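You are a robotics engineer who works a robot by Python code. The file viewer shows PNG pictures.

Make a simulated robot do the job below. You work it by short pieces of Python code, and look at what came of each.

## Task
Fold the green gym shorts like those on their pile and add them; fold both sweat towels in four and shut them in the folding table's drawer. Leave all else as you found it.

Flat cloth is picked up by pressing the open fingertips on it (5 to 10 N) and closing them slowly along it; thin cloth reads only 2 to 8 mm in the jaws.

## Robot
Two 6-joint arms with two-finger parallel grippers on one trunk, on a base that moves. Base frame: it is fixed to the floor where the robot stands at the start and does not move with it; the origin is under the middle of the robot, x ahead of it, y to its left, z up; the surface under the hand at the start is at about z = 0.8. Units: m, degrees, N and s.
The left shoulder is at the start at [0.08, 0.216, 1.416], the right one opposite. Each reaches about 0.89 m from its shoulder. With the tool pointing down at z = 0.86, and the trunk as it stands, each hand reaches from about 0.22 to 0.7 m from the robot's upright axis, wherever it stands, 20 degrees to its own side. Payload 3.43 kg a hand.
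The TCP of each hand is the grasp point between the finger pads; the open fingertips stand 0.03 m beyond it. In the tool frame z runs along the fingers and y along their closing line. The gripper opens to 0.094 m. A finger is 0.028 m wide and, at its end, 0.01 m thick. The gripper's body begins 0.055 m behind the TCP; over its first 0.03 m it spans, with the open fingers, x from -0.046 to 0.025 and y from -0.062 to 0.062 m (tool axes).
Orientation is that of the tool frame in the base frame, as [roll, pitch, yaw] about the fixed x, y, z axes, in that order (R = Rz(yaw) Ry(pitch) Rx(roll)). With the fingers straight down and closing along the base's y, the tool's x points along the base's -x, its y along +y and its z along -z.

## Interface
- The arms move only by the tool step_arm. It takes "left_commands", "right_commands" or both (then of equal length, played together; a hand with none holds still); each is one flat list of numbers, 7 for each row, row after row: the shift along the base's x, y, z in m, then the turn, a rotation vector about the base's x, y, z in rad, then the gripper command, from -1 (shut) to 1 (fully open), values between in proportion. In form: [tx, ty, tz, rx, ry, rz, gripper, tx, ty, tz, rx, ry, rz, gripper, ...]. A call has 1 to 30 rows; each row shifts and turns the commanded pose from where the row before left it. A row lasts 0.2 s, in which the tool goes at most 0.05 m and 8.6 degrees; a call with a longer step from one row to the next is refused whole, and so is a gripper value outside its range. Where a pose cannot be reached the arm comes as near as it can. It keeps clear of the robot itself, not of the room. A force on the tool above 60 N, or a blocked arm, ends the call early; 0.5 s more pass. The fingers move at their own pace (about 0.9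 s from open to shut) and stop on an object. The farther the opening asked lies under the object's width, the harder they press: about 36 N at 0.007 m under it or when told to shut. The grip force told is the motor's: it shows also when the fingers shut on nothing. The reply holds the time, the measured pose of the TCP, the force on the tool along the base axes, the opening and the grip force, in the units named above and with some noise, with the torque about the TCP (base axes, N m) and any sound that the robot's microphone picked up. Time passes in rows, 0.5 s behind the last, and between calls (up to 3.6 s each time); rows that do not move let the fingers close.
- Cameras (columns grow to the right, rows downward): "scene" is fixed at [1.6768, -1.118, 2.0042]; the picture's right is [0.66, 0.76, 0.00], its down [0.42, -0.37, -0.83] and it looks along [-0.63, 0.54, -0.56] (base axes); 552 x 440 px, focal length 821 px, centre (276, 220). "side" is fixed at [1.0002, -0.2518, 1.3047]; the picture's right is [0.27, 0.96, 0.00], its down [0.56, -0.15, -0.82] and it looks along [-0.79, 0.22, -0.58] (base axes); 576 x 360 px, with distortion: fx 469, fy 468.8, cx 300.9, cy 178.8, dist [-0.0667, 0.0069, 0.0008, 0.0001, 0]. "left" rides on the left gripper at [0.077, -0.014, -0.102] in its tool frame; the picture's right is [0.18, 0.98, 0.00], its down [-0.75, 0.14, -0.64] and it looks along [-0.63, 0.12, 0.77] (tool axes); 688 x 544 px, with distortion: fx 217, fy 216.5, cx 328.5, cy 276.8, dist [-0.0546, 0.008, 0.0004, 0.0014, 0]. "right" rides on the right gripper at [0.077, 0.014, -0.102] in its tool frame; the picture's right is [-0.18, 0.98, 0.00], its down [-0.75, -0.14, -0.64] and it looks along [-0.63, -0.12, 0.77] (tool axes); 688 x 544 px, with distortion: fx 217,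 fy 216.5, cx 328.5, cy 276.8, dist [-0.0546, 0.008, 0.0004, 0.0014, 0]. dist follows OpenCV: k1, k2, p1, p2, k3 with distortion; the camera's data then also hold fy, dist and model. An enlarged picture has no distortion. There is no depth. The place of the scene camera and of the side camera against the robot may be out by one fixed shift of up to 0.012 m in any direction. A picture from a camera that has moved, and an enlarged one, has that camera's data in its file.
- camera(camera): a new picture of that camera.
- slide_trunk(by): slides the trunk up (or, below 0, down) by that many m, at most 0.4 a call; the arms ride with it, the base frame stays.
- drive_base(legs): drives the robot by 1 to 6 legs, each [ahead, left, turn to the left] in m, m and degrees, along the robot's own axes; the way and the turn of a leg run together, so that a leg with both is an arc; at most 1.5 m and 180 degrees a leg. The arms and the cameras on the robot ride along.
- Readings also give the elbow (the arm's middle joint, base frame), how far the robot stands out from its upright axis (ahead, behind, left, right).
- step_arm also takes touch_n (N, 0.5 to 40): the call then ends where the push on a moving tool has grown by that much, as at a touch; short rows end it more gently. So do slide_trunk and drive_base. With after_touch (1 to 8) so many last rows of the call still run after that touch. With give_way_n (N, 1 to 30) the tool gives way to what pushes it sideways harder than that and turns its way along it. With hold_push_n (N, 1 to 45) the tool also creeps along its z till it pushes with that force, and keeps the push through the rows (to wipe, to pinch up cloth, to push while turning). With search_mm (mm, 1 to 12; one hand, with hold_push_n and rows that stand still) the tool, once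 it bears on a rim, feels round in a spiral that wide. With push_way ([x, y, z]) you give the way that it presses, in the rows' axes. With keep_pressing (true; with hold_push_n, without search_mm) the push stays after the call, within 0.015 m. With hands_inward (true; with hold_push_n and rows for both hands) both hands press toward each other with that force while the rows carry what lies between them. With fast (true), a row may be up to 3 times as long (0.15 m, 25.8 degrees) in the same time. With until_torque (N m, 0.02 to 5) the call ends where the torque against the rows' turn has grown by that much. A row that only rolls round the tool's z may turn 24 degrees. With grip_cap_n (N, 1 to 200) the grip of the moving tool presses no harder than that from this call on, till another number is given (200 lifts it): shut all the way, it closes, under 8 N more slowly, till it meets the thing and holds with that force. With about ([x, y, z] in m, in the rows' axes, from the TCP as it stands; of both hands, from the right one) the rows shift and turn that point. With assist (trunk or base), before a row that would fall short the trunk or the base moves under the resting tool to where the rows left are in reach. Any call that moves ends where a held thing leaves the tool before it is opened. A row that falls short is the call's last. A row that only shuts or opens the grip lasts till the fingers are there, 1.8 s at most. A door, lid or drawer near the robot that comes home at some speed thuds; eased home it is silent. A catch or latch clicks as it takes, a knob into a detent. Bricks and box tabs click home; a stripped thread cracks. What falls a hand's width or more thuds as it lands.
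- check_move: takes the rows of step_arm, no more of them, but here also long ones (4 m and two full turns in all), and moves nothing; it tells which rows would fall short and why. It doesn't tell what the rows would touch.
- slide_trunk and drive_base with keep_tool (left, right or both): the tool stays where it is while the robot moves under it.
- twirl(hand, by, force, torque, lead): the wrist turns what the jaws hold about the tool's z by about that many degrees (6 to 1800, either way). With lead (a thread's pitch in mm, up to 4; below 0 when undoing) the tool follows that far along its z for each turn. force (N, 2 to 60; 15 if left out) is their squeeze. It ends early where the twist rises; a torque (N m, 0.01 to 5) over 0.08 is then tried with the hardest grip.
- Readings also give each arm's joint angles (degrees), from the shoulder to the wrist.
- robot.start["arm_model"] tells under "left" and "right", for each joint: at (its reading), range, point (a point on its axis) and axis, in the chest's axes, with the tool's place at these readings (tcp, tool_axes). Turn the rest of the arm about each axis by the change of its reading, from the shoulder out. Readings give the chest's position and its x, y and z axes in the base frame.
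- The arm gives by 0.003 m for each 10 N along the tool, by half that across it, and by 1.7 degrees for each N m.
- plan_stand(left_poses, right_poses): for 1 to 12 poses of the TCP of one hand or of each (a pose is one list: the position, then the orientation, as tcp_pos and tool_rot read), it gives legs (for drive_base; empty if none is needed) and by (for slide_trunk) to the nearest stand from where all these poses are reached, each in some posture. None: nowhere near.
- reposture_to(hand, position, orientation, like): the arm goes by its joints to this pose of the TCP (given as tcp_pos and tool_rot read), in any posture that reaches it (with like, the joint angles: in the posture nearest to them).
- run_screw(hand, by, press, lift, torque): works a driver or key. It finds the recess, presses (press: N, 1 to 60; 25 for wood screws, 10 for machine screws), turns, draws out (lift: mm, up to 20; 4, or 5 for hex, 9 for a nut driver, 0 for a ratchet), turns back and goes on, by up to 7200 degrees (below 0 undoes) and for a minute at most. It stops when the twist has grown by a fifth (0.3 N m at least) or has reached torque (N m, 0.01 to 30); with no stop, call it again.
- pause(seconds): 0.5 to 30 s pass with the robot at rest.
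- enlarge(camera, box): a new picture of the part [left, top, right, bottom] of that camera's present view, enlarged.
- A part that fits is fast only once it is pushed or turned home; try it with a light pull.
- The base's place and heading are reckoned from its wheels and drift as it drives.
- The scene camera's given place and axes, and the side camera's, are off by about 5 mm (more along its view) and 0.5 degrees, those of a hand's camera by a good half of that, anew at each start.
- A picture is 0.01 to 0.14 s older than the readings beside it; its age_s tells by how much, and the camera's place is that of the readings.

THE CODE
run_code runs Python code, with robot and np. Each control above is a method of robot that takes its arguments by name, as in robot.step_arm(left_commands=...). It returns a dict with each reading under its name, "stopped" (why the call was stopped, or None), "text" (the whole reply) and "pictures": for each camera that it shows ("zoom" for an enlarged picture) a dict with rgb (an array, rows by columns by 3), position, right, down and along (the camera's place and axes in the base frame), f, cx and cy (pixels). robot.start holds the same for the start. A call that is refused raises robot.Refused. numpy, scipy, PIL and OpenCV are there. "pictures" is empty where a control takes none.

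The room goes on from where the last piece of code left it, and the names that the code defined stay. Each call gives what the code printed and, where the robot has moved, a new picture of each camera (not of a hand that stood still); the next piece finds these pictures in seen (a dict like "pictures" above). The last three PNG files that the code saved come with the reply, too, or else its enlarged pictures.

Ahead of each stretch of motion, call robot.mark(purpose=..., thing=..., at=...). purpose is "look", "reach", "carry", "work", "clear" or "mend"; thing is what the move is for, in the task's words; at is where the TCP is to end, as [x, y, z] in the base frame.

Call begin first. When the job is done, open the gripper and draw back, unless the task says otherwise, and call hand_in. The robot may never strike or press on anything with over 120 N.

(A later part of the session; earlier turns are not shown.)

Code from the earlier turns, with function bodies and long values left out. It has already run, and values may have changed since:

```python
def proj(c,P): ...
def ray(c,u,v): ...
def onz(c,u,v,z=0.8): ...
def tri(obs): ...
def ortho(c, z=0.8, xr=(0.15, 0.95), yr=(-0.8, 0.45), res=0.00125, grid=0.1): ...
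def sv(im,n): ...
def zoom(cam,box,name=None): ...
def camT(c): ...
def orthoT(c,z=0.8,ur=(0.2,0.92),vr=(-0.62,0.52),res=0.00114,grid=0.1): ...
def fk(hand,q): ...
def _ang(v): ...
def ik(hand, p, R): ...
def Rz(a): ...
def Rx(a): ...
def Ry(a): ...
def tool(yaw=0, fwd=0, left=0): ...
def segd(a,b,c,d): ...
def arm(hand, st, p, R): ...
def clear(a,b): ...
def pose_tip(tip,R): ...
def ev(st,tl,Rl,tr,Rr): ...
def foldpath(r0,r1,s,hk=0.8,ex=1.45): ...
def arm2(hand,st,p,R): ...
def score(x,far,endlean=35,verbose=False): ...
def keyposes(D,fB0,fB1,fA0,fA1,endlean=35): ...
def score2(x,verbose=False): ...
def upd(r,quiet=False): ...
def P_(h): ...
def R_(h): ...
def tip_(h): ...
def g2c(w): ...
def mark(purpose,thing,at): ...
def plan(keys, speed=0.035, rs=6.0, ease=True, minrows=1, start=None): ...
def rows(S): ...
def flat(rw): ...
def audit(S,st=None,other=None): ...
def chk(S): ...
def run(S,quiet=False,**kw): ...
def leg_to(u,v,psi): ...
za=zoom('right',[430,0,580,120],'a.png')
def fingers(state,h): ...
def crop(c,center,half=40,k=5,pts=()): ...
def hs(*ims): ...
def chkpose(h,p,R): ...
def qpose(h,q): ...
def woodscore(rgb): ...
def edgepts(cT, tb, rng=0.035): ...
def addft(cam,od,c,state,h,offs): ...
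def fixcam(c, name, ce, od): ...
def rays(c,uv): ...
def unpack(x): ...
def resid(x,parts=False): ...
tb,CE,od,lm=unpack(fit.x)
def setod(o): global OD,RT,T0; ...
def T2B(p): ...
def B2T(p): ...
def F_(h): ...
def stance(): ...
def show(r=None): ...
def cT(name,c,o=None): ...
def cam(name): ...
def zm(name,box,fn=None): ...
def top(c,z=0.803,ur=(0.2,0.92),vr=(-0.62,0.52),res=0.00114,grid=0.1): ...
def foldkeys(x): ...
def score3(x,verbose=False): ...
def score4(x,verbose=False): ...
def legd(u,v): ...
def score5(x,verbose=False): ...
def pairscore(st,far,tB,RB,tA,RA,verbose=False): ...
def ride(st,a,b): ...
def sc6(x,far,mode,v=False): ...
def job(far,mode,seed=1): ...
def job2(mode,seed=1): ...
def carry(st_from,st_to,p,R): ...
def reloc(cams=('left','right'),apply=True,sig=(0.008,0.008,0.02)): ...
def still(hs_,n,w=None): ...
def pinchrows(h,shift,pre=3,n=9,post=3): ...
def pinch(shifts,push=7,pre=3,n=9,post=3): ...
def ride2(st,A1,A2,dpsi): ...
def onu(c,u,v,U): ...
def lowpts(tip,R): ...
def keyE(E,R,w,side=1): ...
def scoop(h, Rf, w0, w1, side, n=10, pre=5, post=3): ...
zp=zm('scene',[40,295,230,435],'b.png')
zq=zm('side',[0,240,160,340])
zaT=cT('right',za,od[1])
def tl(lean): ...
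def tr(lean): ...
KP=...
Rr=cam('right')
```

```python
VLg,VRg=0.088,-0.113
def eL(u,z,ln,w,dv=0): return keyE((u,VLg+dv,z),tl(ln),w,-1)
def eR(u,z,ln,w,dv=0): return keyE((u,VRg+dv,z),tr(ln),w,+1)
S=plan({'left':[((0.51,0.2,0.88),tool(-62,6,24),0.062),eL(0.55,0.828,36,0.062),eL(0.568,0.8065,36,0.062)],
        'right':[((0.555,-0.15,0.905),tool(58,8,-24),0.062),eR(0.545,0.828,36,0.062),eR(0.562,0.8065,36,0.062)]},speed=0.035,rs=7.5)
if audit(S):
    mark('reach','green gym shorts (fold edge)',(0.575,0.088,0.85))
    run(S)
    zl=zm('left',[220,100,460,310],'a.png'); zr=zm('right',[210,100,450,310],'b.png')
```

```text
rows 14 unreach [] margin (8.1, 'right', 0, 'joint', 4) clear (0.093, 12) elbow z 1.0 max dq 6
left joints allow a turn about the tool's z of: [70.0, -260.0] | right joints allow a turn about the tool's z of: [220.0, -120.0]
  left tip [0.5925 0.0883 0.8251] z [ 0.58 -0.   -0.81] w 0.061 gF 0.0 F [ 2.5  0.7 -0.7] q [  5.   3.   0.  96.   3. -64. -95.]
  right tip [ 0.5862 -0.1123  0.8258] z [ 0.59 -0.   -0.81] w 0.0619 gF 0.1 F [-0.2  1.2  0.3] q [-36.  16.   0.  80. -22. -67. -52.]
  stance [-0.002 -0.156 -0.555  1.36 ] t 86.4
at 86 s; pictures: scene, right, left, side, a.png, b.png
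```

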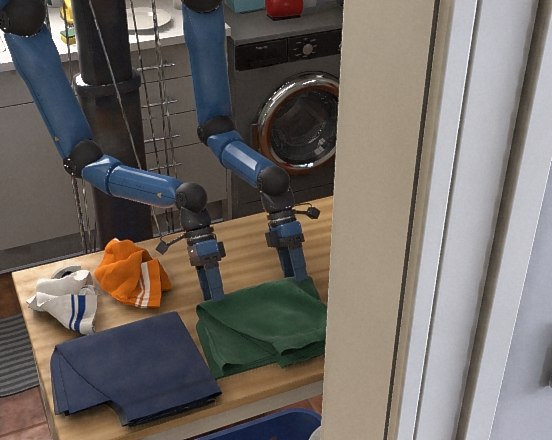

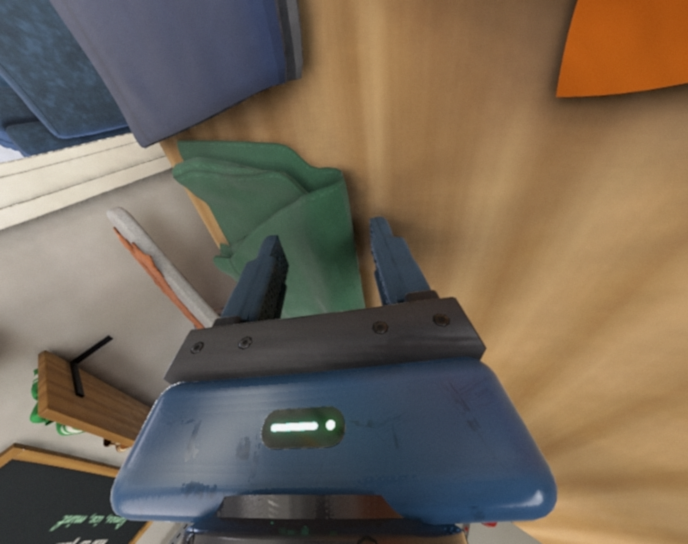

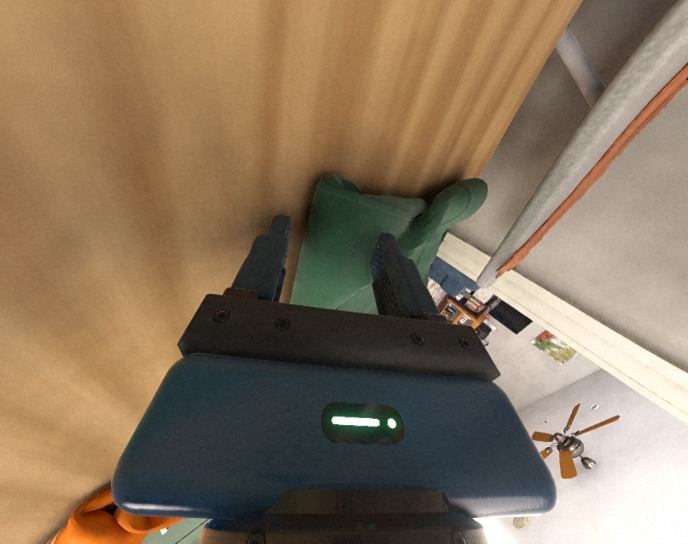

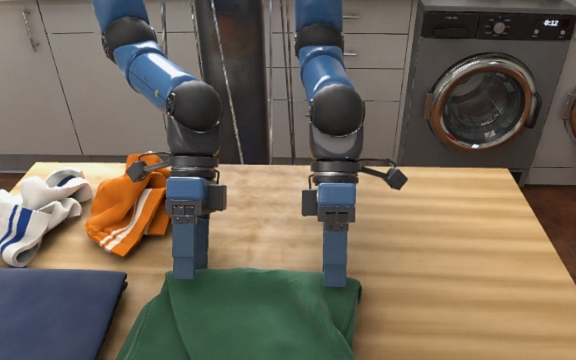

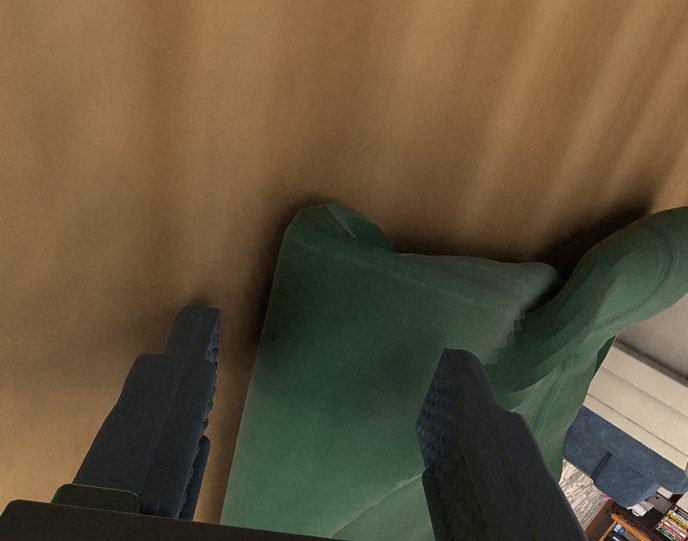

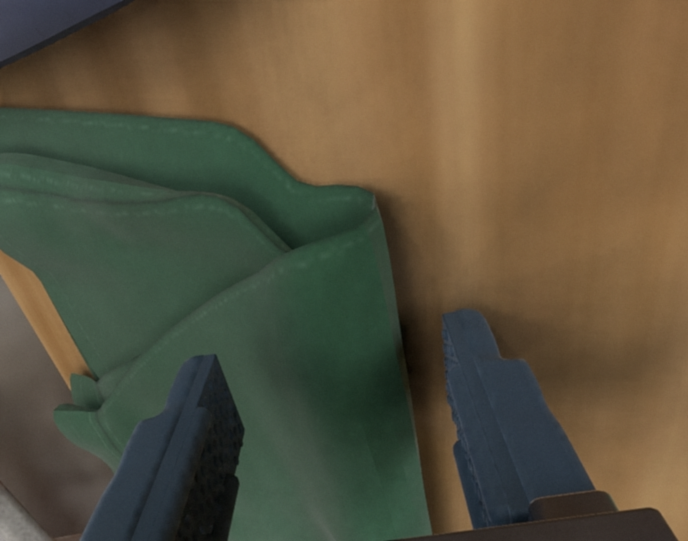

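```python
lam=lambda w:np.degrees(np.arcsin(0.016/(w+0.008)))
S=plan({'left':[eL(0.568,0.8062,lam(0.054),0.054)],'right':[eR(0.562,0.8062,lam(0.054),0.054)]},rs=6)
mark('work','green gym shorts (pinch the fold edge)',(0.595,0.088,0.84))
run(S)
S={'left':scoop('left',lambda w:tl(lam(w)),0.054,0.024,1,n=7,pre=5,post=3),'right':scoop('right',lambda w:tr(lam(w)),0.054,0.024,-1,n=7,pre=5,post=3)}
audit(S)
try: run(S,hold_push_n=7,push_way=[0,0,-1])
except robot.Refused as e:
    print(e); run(S,hold_push_n=7)
zl=zm('left',[220,100,460,310],'a.png'); zr=zm('right',[210,100,450,310],'b.png'); zc=zm('scene',[180,240,340,390],'c.png')
```

```text
left joints allow a turn about the tool's z of: [70.0, -260.0] | right joints allow a turn about the tool's z of: [230.0, -110.0]
  left tip [0.5937 0.0889 0.8134] z [ 0.26 -0.   -0.97] w 0.0551 gF 0.0 F [-0.3 -0.4  0.6] q [  4.  16.   0.  84.   1. -85. -94.]
  right tip [ 0.588  -0.1133  0.8127] z [ 0.26 -0.   -0.97] w 0.0546 gF 0.1 F [0.5 0.5 0.1] q [-30.  28.   0.  66.  -8. -81. -60.]
  stance [-0.002 -0.156 -0.555  1.36 ] t 88.0
rows 15 unreach [] margin (22.2, 'right', 15, 'joint', 0) clear (0.099, 15) elbow z 1.01 max dq 5
left joints allow a turn about the tool's z of: [70.0, -260.0] | right joints allow a turn about the tool's z of: [220.0, -110.0]
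  left tip [0.6093 0.0884 0.8108] z [ 0.52 -0.   -0.86] w 0.0088 gF 35.4 F [-1.4 -0.6  8. ] q [  5.   9.   0.  89.   2. -67. -95.]
  right tip [ 0.6042 -0.1123  0.812 ] z [ 0.51  0.01 -0.86] w 0.008 gF 34.0 F [ 1.5 -0.3  7.3] q [-33.  21.   0.  72. -17. -67. -55.]
  stance [-0.002 -0.156 -0.555  1.36 ] t 91.8
at 92 s; pictures: scene, right, left, side, a.png, b.png, c.png
```

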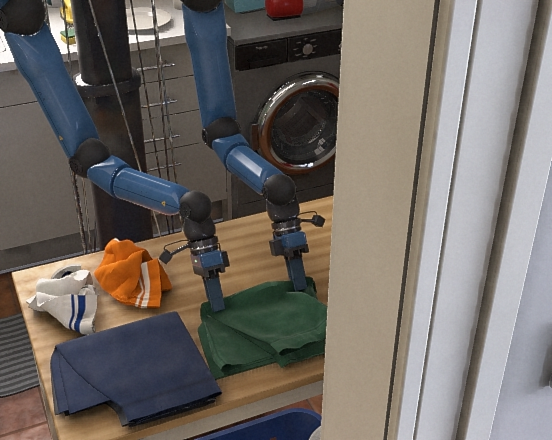

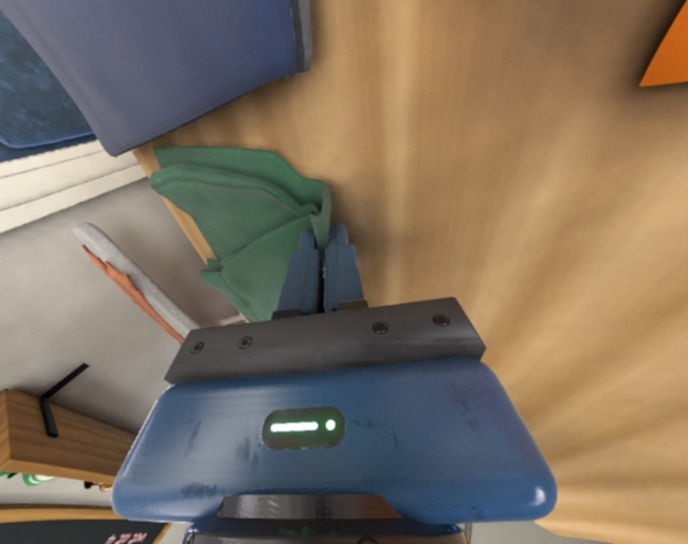

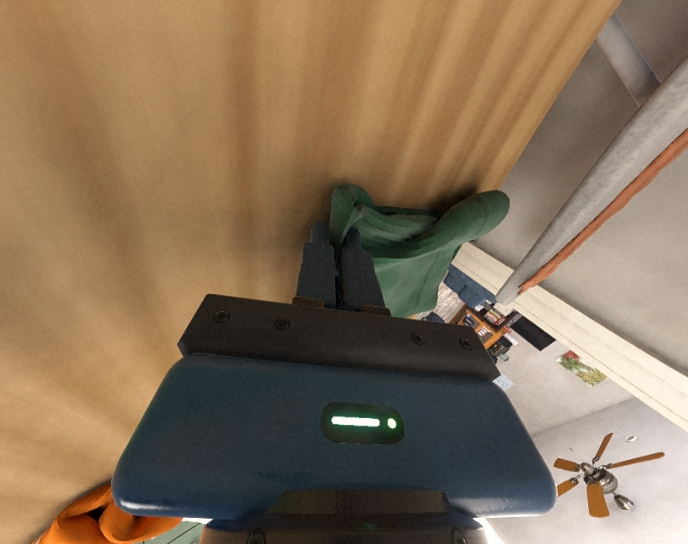

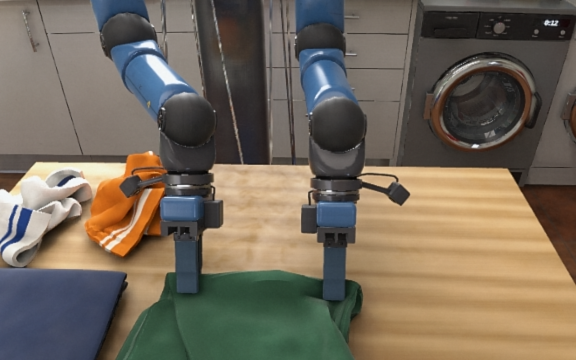

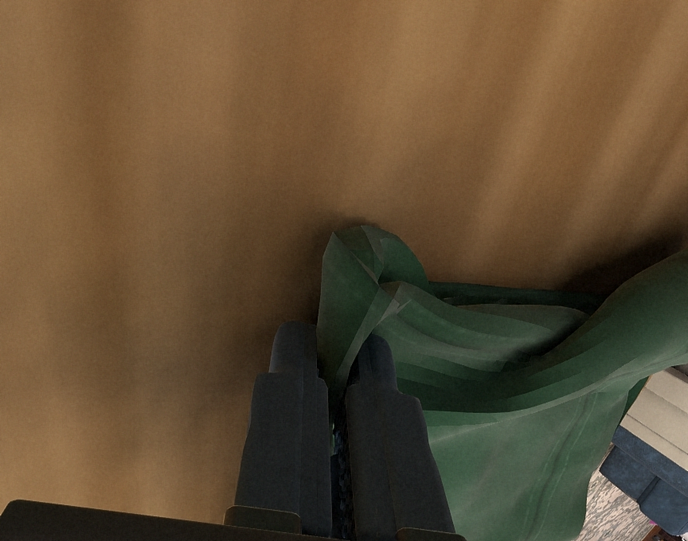

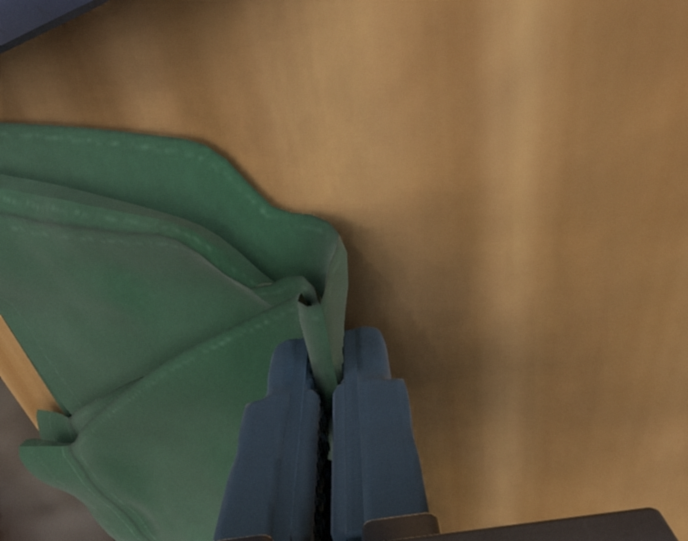

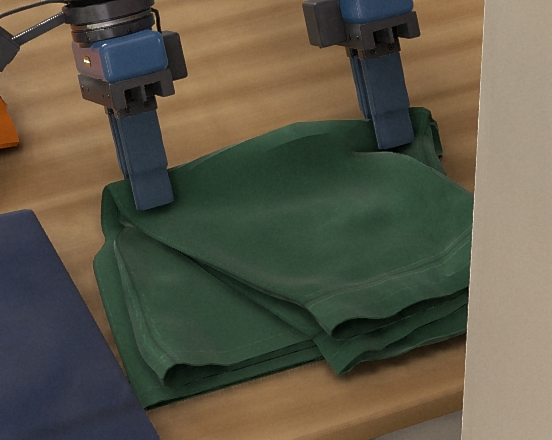

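```python
def both(u,z,ln,dv=0,w=None,sp=0): return ((u+0.002,VLg+dv+sp,z),tl(ln),w),((u-0.002,VRg+dv-sp,z),tr(ln),w)
def keys2(L): 
    K=[both(*l) for l in L]; return {'left':[k[0] for k in K],'right':[k[1] for k in K]}
S=plan(keys2([(0.612,0.845,32),(0.645,0.92,36)]),speed=0.02)
if audit(S):
    mark('carry','green gym shorts',(0.63,0.088,0.945))
    run(S)
    zl=zm('left',[220,60,480,310],'a.png'); zr=zm('right',[170,60,430,310],'b.png'); zc=zm('scene',[180,230,340,390],'c.png')
```

```text
rows 7 unreach [] margin (22.1, 'right', 2, 'joint', 0) clear (0.097, 2) elbow z 1.01 max dq 3
left joints allow a turn about the tool's z of: [80.0, -260.0] | right joints allow a turn about the tool's z of: [230.0, -110.0]
  left tip [0.6481 0.088  0.9154] z [ 0.57 -0.   -0.82] w 0.008 gF 34.2 F [ 0.2 -1.1 -1.6] q [  4.  14.   0.  99.   2. -78. -94.]
  right tip [ 0.6429 -0.1137  0.9152] z [ 0.58 -0.01 -0.82] w 0.0075 gF 32.5 F [ 0.5  1.4 -1.9] q [-32.  25.   0.  82. -18. -77. -60.]
  stance [-0.002 -0.156 -0.555  1.36 ] t 94.6
at 95 s; pictures: scene, right, left, side, a.png, b.png, c.png
```

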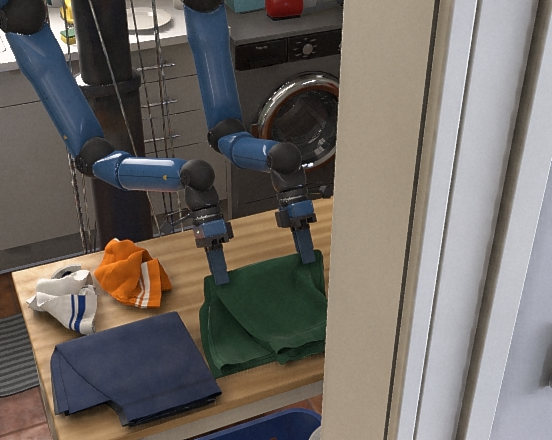

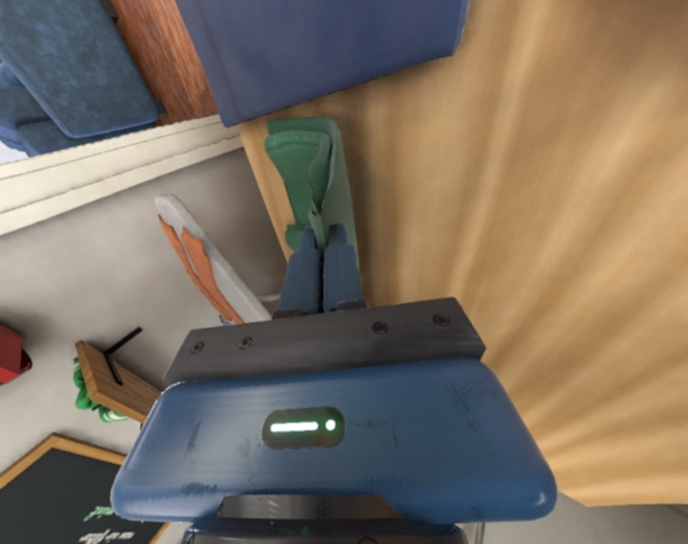

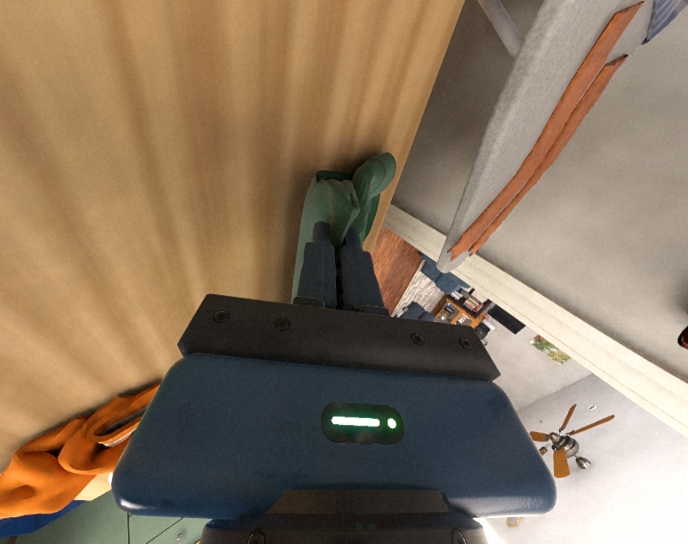

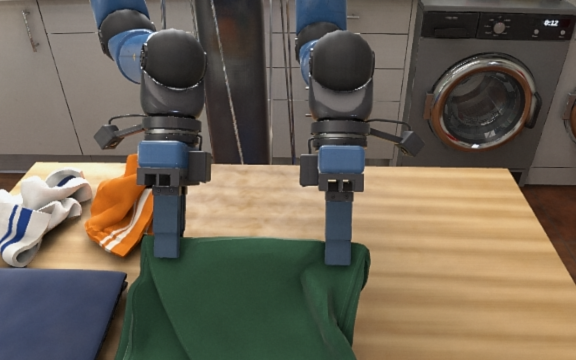

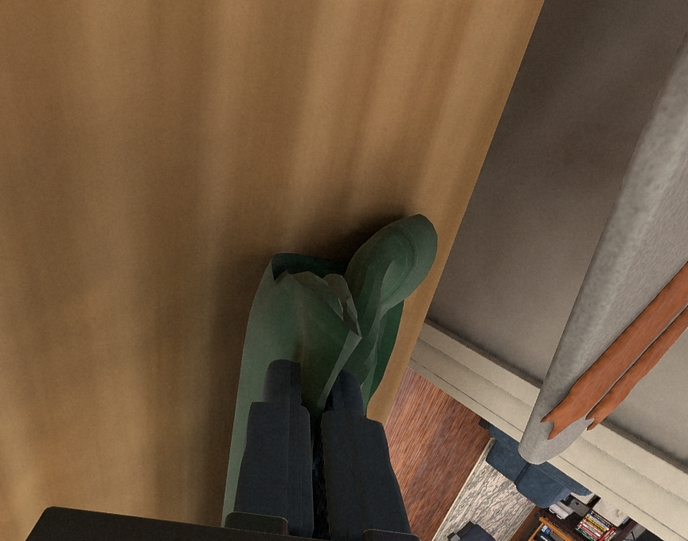

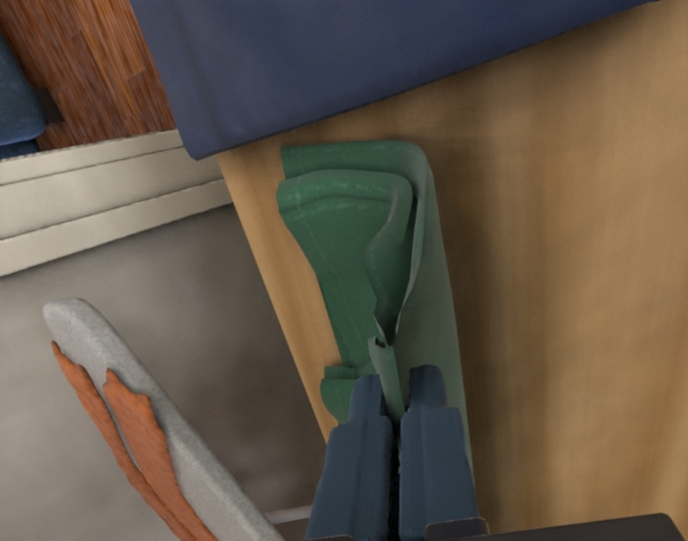

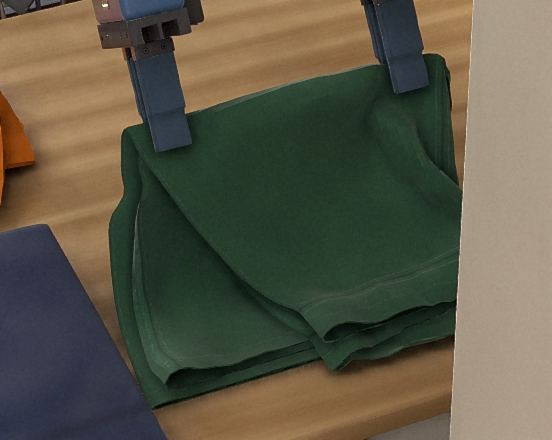

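```python
S=plan(keys2([(0.72,1.01,42),(0.775,1.08,46,-0.02),(0.81,1.092,48,-0.16),(0.83,1.085,50,-0.317)]),speed=0.024)
if audit(S):
    mark('carry','green gym shorts',(0.81,-0.229,1.105))
    run(S)
    zc=zm('scene',[40,220,260,420],'c.png')
```

```text
rows 23 unreach [] margin (23.4, 'right', 0, 'joint', 0) clear (0.096, 23) elbow z 1.02 max dq 5
left joints allow a turn about the tool's z of: [110.0, -230.0] | right joints allow a turn about the tool's z of: [260.0, -70.0]
  left tip [ 0.8315 -0.2294  1.0849] z [ 0.77  0.01 -0.64] w 0.0078 gF 33.5 F [ 2.2  1.2 -2.9] q [-26.  56.   0.  48. -24. -60. -59.]
  right tip [ 0.8277 -0.4306  1.0853] z [ 0.76  0.   -0.64] w 0.0075 gF 31.4 F [ 1.   1.8 -0.8] q [  5.  43.   0.  75.   5. -68. -96.]
  stance [-0.002 -0.156 -0.555  1.36 ] t 100.5
at 101 s; pictures: scene, right, left, side, c.png
```

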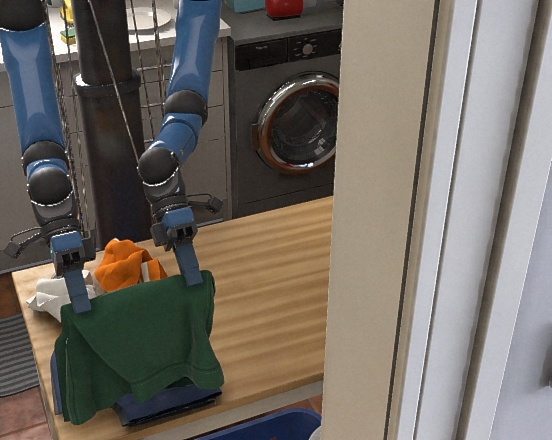

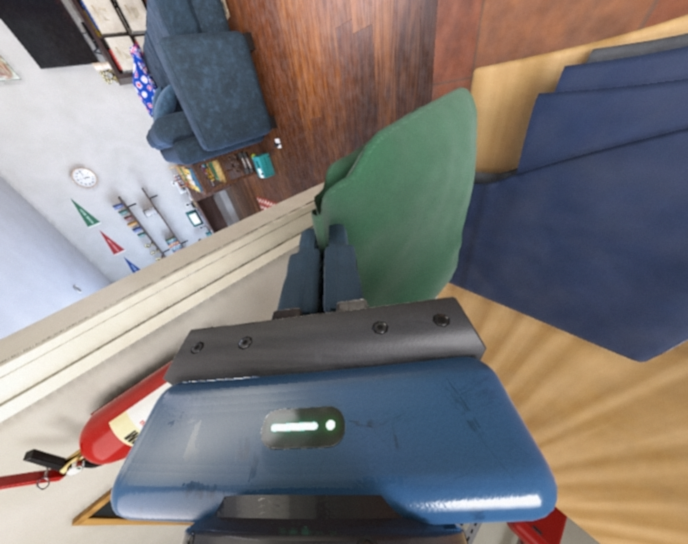

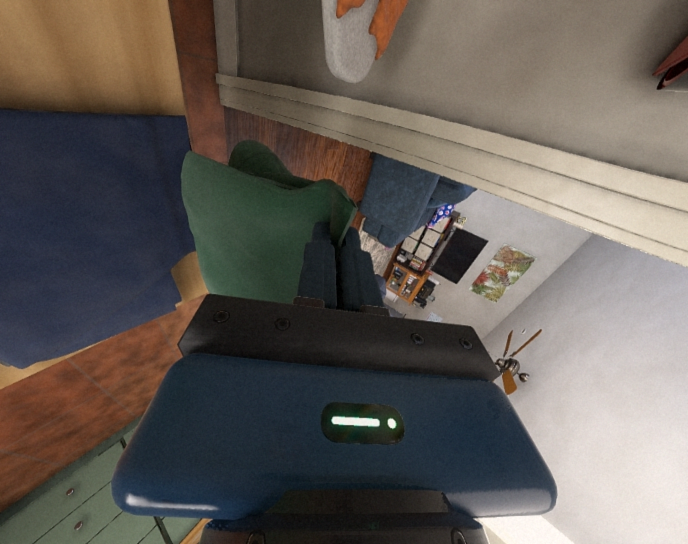

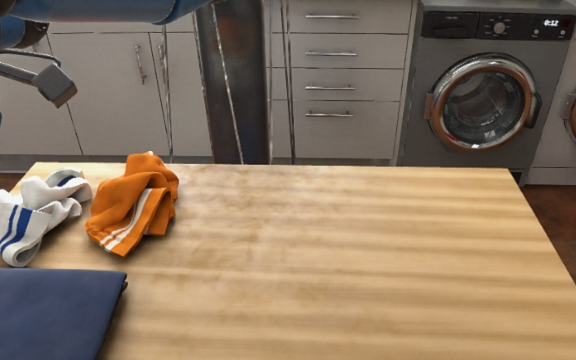

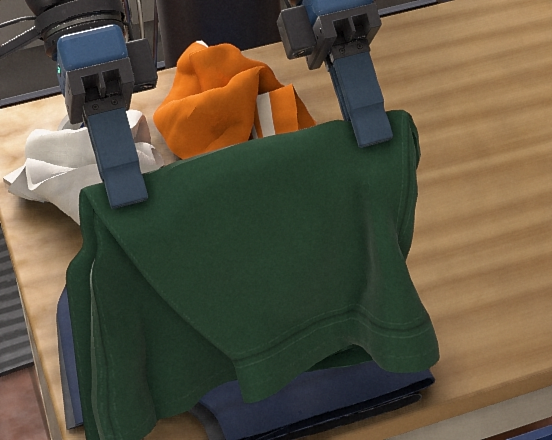

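```python
S=plan(keys2([(0.822,1.056,49,-0.317),(0.787,1.02,47,-0.317),(0.718,0.955,43,-0.317),(0.655,0.888,38,-0.317),(0.616,0.848,35,-0.317)]),speed=0.018)
if audit(S):
    mark('carry','green gym shorts (onto their pile)',(0.6,-0.229,0.872))
    run(S)
    zc=zm('scene',[30,270,240,435],'c.png'); zl=zm('left',[220,60,480,310],'a.png'); zr=zm('right',[170,60,430,310],'b.png')
```

```text
rows 19 unreach [] margin (20.0, 'left', 19, 'joint', 0) clear (0.095, 0) elbow z 1.01 max dq 4
left joints allow a turn about the tool's z of: [120.0, -220.0] | right joints allow a turn about the tool's z of: [270.0, -70.0]
  left tip [ 0.6175 -0.2283  0.8483] z [ 0.57 -0.01 -0.82] w 0.0078 gF 33.3 F [4.5 0.2 0.5] q [-35.  22.   0.  74. -21. -68. -52.]
  right tip [ 0.6139 -0.4294  0.8485] z [ 0.57  0.   -0.82] w 0.0075 gF 32.0 F [ 1.9 -0.5  2.3] q [  8.   8.   0.  95.   5. -68. -99.]
  stance [-0.002 -0.156 -0.555  1.36 ] t 105.5
at 106 s; pictures: scene, right, left, side, c.png, a.png, b.png
```

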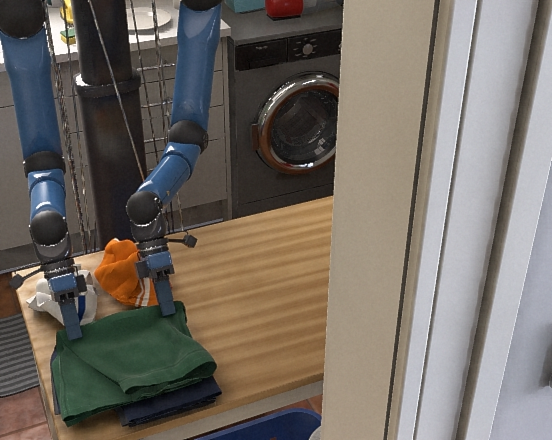

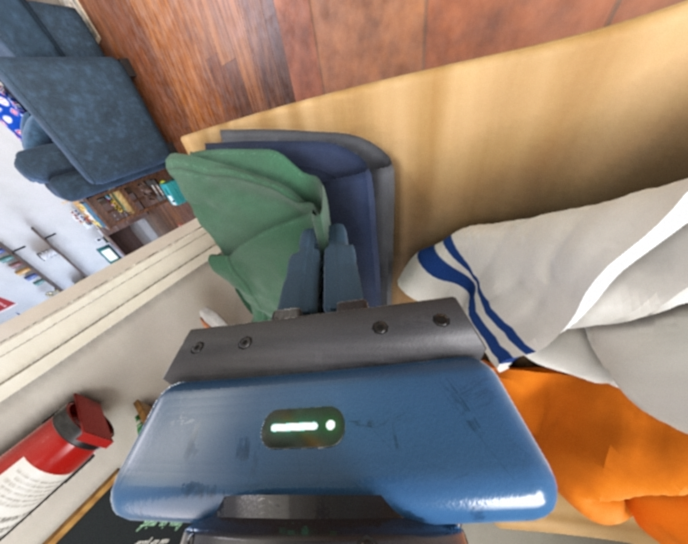

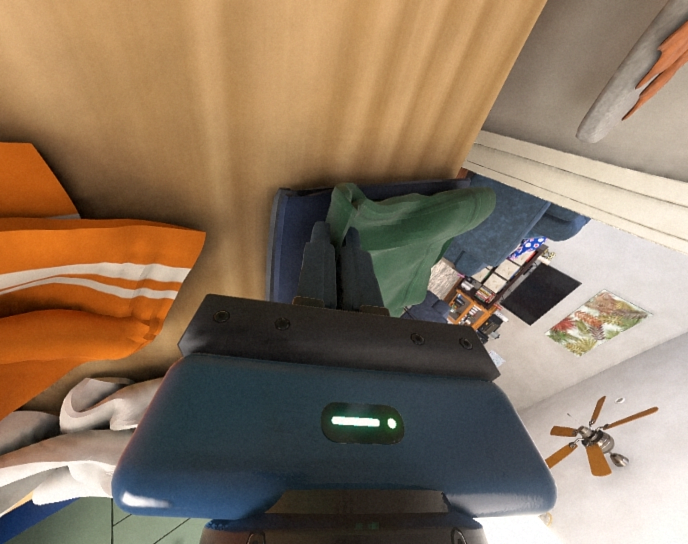

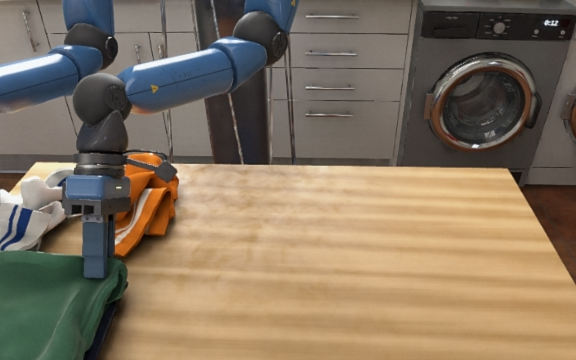

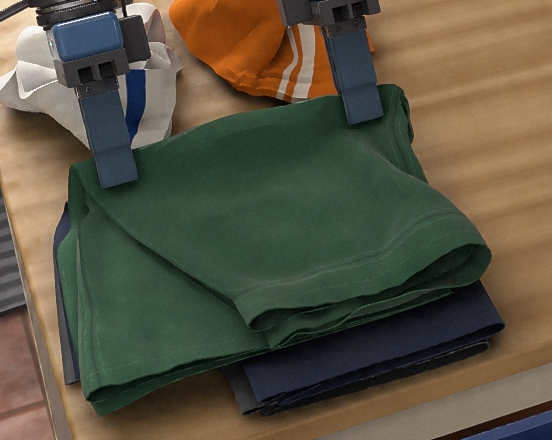

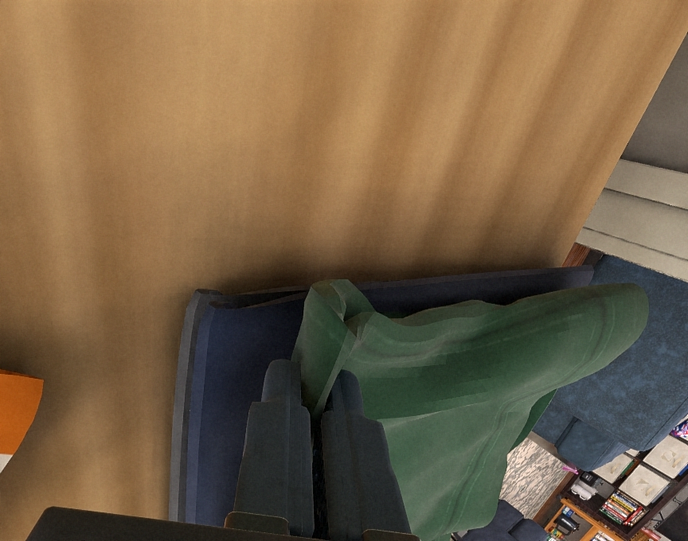

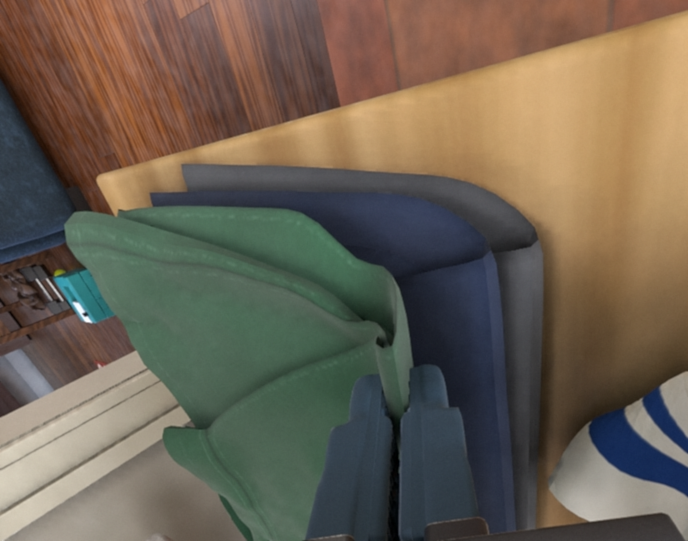

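```python
def up(u,z,ln,w): return keyE((u+0.002,VLg-0.317,z),tl(ln),w,+1),keyE((u-0.002,VRg-0.317,z),tr(ln),w,-1)
K=[up(0.612,0.849,30,0.008),up(0.612,0.851,21,0.04),up(0.606,0.875,20,0.055),up(0.575,0.945,20,0.06)]
S=plan({'left':[k[0] for k in K],'right':[k[1] for k in K]},speed=0.018,rs=4)
if audit(S):
    mark('clear','green gym shorts',(0.54,-0.229,0.965))
    run(S)
    zc=zm('scene',[30,270,240,435],'c.png'); zl=zm('left',[150,0,560,310],'a.png'); zr=zm('right',[100,0,560,310],'b.png')
```

```text
rows 11 unreach [] margin (11.4, 'right', 11, 'joint', 4) clear (0.096, 11) elbow z 1.01 max dq 4
left joints allow a turn about the tool's z of: [110.0, -230.0] | right joints allow a turn about the tool's z of: [270.0, -70.0]
  left tip [ 0.5487 -0.229   0.9349] z [ 0.34 -0.   -0.94] w 0.0595 gF 0.0 F [ 0.   0.2 -2.4] q [ -36.   24.    0.   93.  -12. -100.  -57.]
  right tip [ 0.5442 -0.4304  0.9346] z [ 0.34 -0.   -0.94] w 0.0593 gF 0.1 F [ 0.7  0.  -1.1] q [   8.   11.    0.  113.    3. -104.  -97.]
  stance [-0.002 -0.156 -0.555  1.36 ] t 109.2
at 109 s; pictures: scene, right, left, side, c.png, a.png, b.png
```

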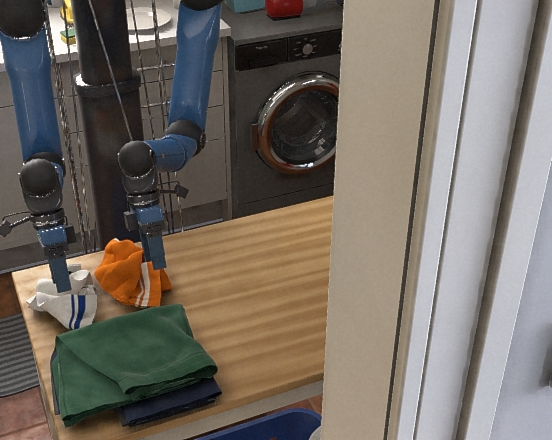

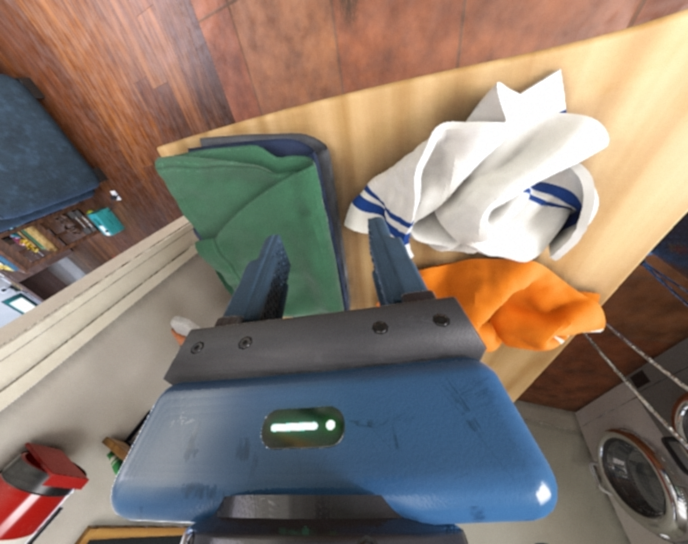

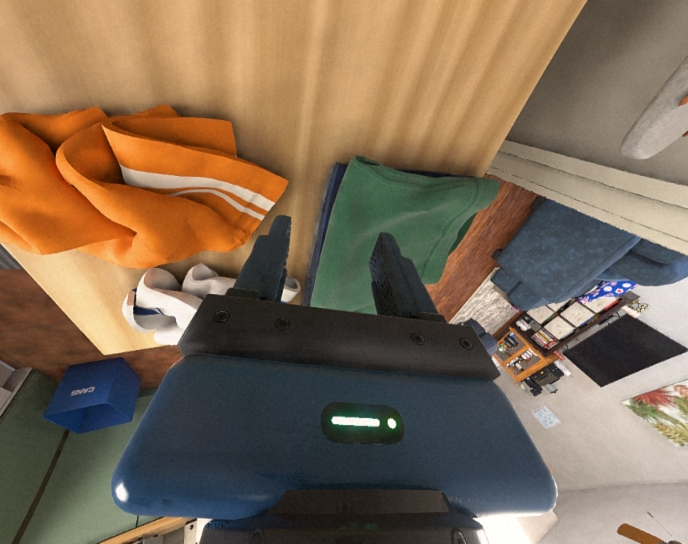

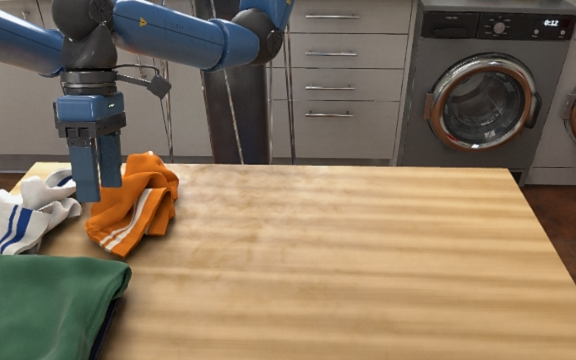

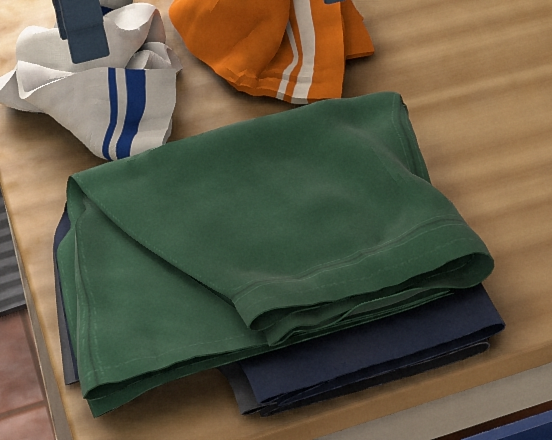

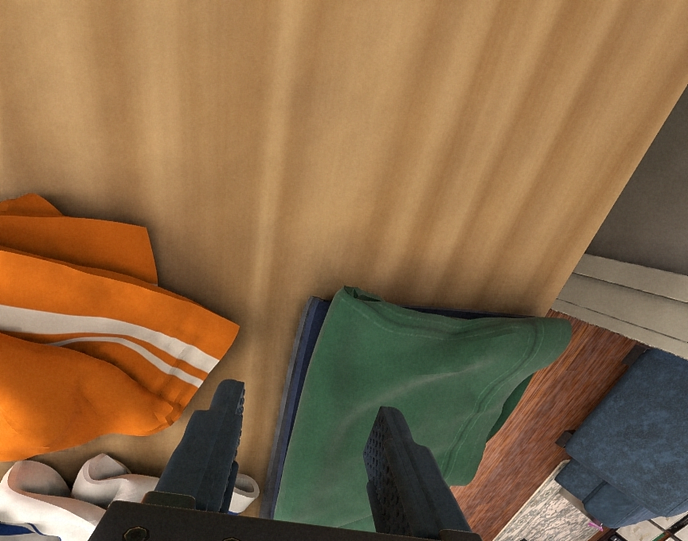

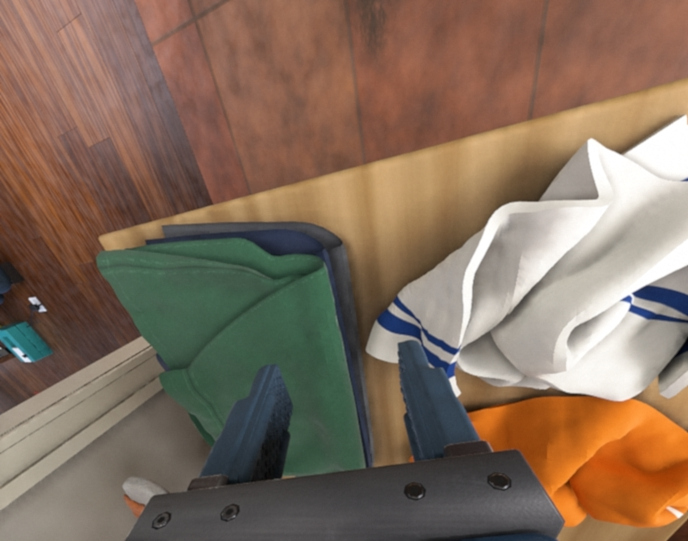

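```python
print('hem corner top',tri([(zc,84,396),(zr,97,258)]))
print('nose R',tri([(zc,70,178),(zr,325,265)]))
print('waist R',tri([(zc,250,326),(zr,160,375)]))
print('waist L',tri([(zc,492,265),(zl,570,325)]))
print('nose L',tri([(zc,400,93),(zl,345,288)]))
sv(top(zc,0.848,(0.52,0.9),(-0.54,-0.15),0.0007,0.05),'c.png')
TO=zm('left',[0,70,310,310],'a.png'); TW=zm('right',[335,50,625,280],'b.png')
```

```text
hem corner top (array([ 0.81198508, -0.4962983 ,  0.84353059]), [0.0003713591933363969, 0.0003713591933362132])
nose R (array([ 0.58213265, -0.4621615 ,  0.84328258]), [0.003490059320745725, 0.0034900593207458277])
waist R (array([ 0.80952833, -0.37577969,  0.85893215]), [0.0022122742331520057, 0.0022122742331520057])
waist L (array([ 0.81738061, -0.18894767,  0.85579133]), [0.0019921009609079146, 0.0019921009609079957])
nose L (array([ 0.59734258, -0.18716964,  0.85234515]), [0.002140222895590892, 0.0021402228955909827])
at 109 s; pictures: c.png, a.png, b.png
```

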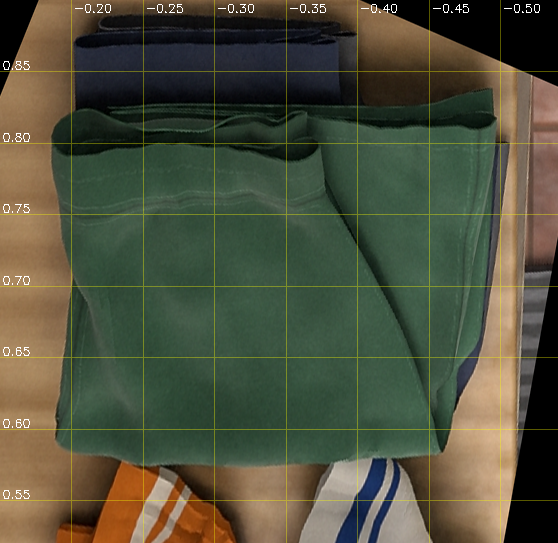

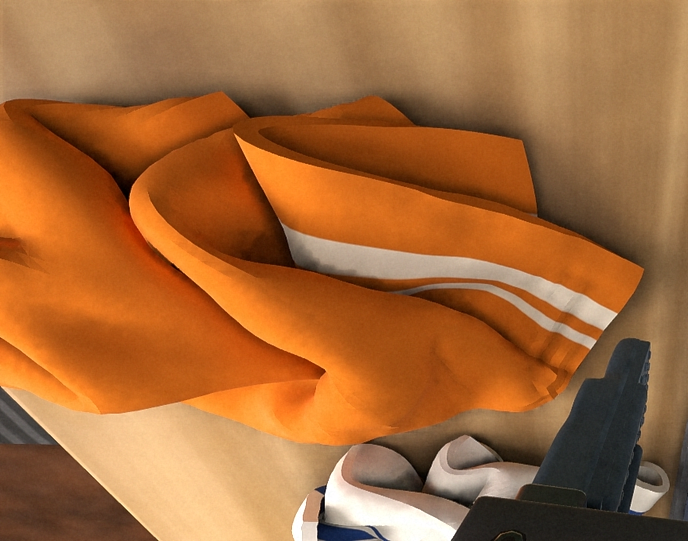

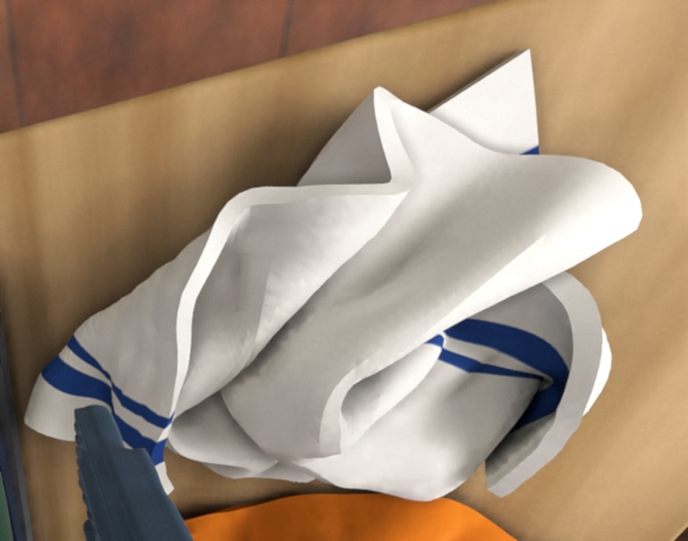

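```python
ys=zm('side',[60,140,200,270],'a.png'); yc=zm('scene',[80,230,185,315],'b.png'); yl=zm('left',[80,85,305,262],'c.png')
```

```text
at 109 s; pictures: a.png, b.png, c.png
```

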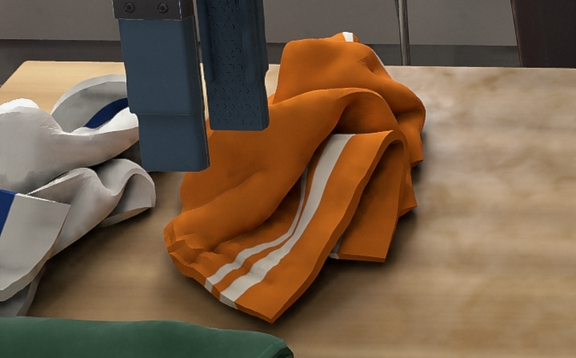

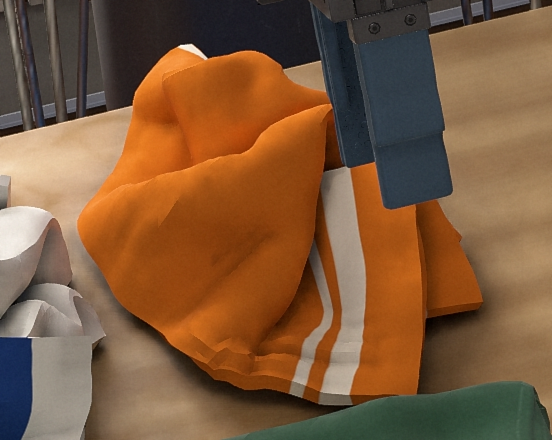

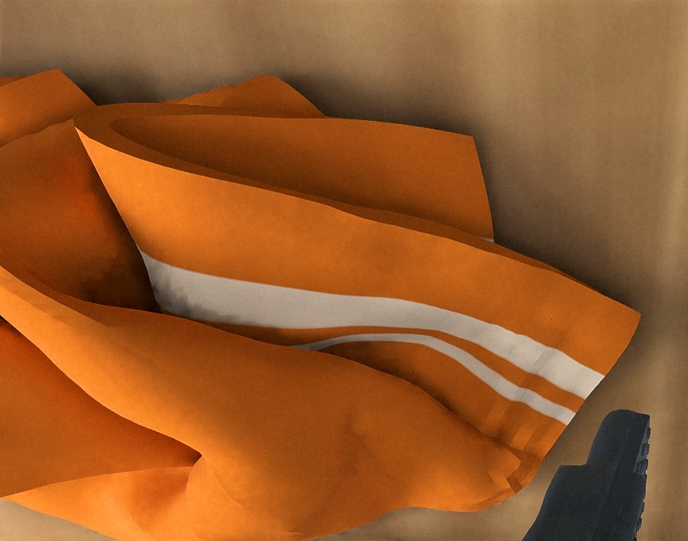

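```python
c1=tri([(ys,275,317),(yl,641,314)]); c2=tri([(ys,386,256),(yl,473,137),(yc,482,303)]); ap=tri([(ys,392,133),(yl,75,124)])
print('corner1',c1,'\ncorner2',c2,'\napex',ap)
print('stripe out at edge',tri([(ys,235,302),(yl,603,376),(yc,353,394)]),'stripe in',tri([(ys,205,281),(yl,571,424),(yc,291,381)]))
print('len',np.linalg.norm(c1[0]-ap[0])+np.linalg.norm(c2[0]-ap[0]))
print('other bumps',tri([(ys,415,203),(yl,270,75)]),tri([(ys,422,158),(yl,58,70)]),tri([(ys,348,33),(yc,186,45)]))
```

```text
corner1 (array([ 0.54207735, -0.22166172,  0.82052294]), [0.0012941576564256389, 0.0012941576564256267]) 
corner2 (array([ 0.48730889, -0.17722504,  0.81332683]), [0.0031178917246426747, 0.0013908182991247936, 0.002301077188383112]) 
apex (array([ 0.40636146, -0.18577628,  0.84584129]), [0.001254030771892225, 0.0012540307718921452])
stripe out at edge (array([ 0.52890884, -0.2495206 ,  0.81630055]), [0.0017945417082226543, 0.0007968941924901671, 0.001345098323507166]) stripe in (array([ 0.51520369, -0.27107471,  0.81919417]), [0.0017421870154005026, 0.0019795349135271418, 0.0023470649020831424])
len 0.23029653525223093
other bumps (array([ 0.43969263, -0.17030291,  0.81683936]), [0.0012025291034264826, 0.001202529103426433]) (array([ 0.39529417, -0.17709055,  0.817129  ]), [0.0016466571227183849, 0.0016466571227183406]) (array([ 0.2750132 , -0.25465409,  0.83536114]), [0.0002997960486310989, 0.00029979604863102804])
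at 109 s; pictures: none, as the robot has not moved
```

```python
n1=np.array([-0.276,-0.961,0]); g1=np.array([0.521,-0.2155,0.0])
for lam_ in(22,28,34):
    R=tool(164,0,lam_); k=keyE(g1+[0,0,0.8045],R,0.045,-1); a=arm('right',stance(),pose_tip(k[0],R),R); print(lam_,a['q'].round())
R1=tool(164,0,26)
KR=[((0.535,-0.30,0.92),tool(125,0,2),0.05),keyE(g1-0.022*n1+[0,0,0.86],tool(158,0,20),0.045,-1),keyE(g1-0.016*n1+[0,0,0.822],R1,0.045,-1),keyE(g1-0.008*n1+[0,0,0.8055],R1,0.045,-1)]
KL=[((0.50,-0.02,0.93),tool(-115,10,12),0.05),((0.47,0.12,0.92),tool(-150,10,-5),0.045),((0.465,0.135,0.92),tool(-158,8,-12),0.045),((0.465,0.14,0.92),tool(-160,8,-15),0.045)]
S=plan({'left':KL,'right':KR},speed=0.035,rs=7.5); audit(S); print(arm('left',stance(),*S['left'][-1][:2])['q'].round())
```

```text
22 [ -26.   27.    0.   66.  -17. -107. -141.]
28 [ -28.   30.    0.   59.  -21. -108. -140.]
34 [ -30.   34.    0.   50.  -25. -108. -138.]
rows 15 unreach [] margin (-15.6, 'left', 13, 'joint', 4) clear (0.095, 0) elbow z 1.01 max dq 11
[   5.   17.    0.  102.  -16. -130. -173.]
at 109 s; pictures: none, as the robot has not moved
```

```python
KL=[((0.53,-0.06,0.925),tool(-97,3,19),0.05),((0.515,0.08,0.905),tool(-108,6,16),0.045),((0.51,0.10,0.90),tool(-112,7,15),0.045),((0.51,0.105,0.90),tool(-114,7,15),0.045)]
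S=plan({'left':KL,'right':KR},speed=0.035,rs=7.5)
if audit(S):
    mark('reach','orange sweat towel (first corner)',(0.52,-0.215,0.842))
    run(S)
    zr=zm('right',[210,80,470,310],'a.png'); ys=zm('side',[60,140,200,270],'b.png')
```

```text
rows 14 unreach [] margin (-5.2, 'right', 8, 'joint', 4) clear (0.095, 0) elbow z 1.01 max dq 7
at 109 s; pictures: none, as the robot has not moved
```

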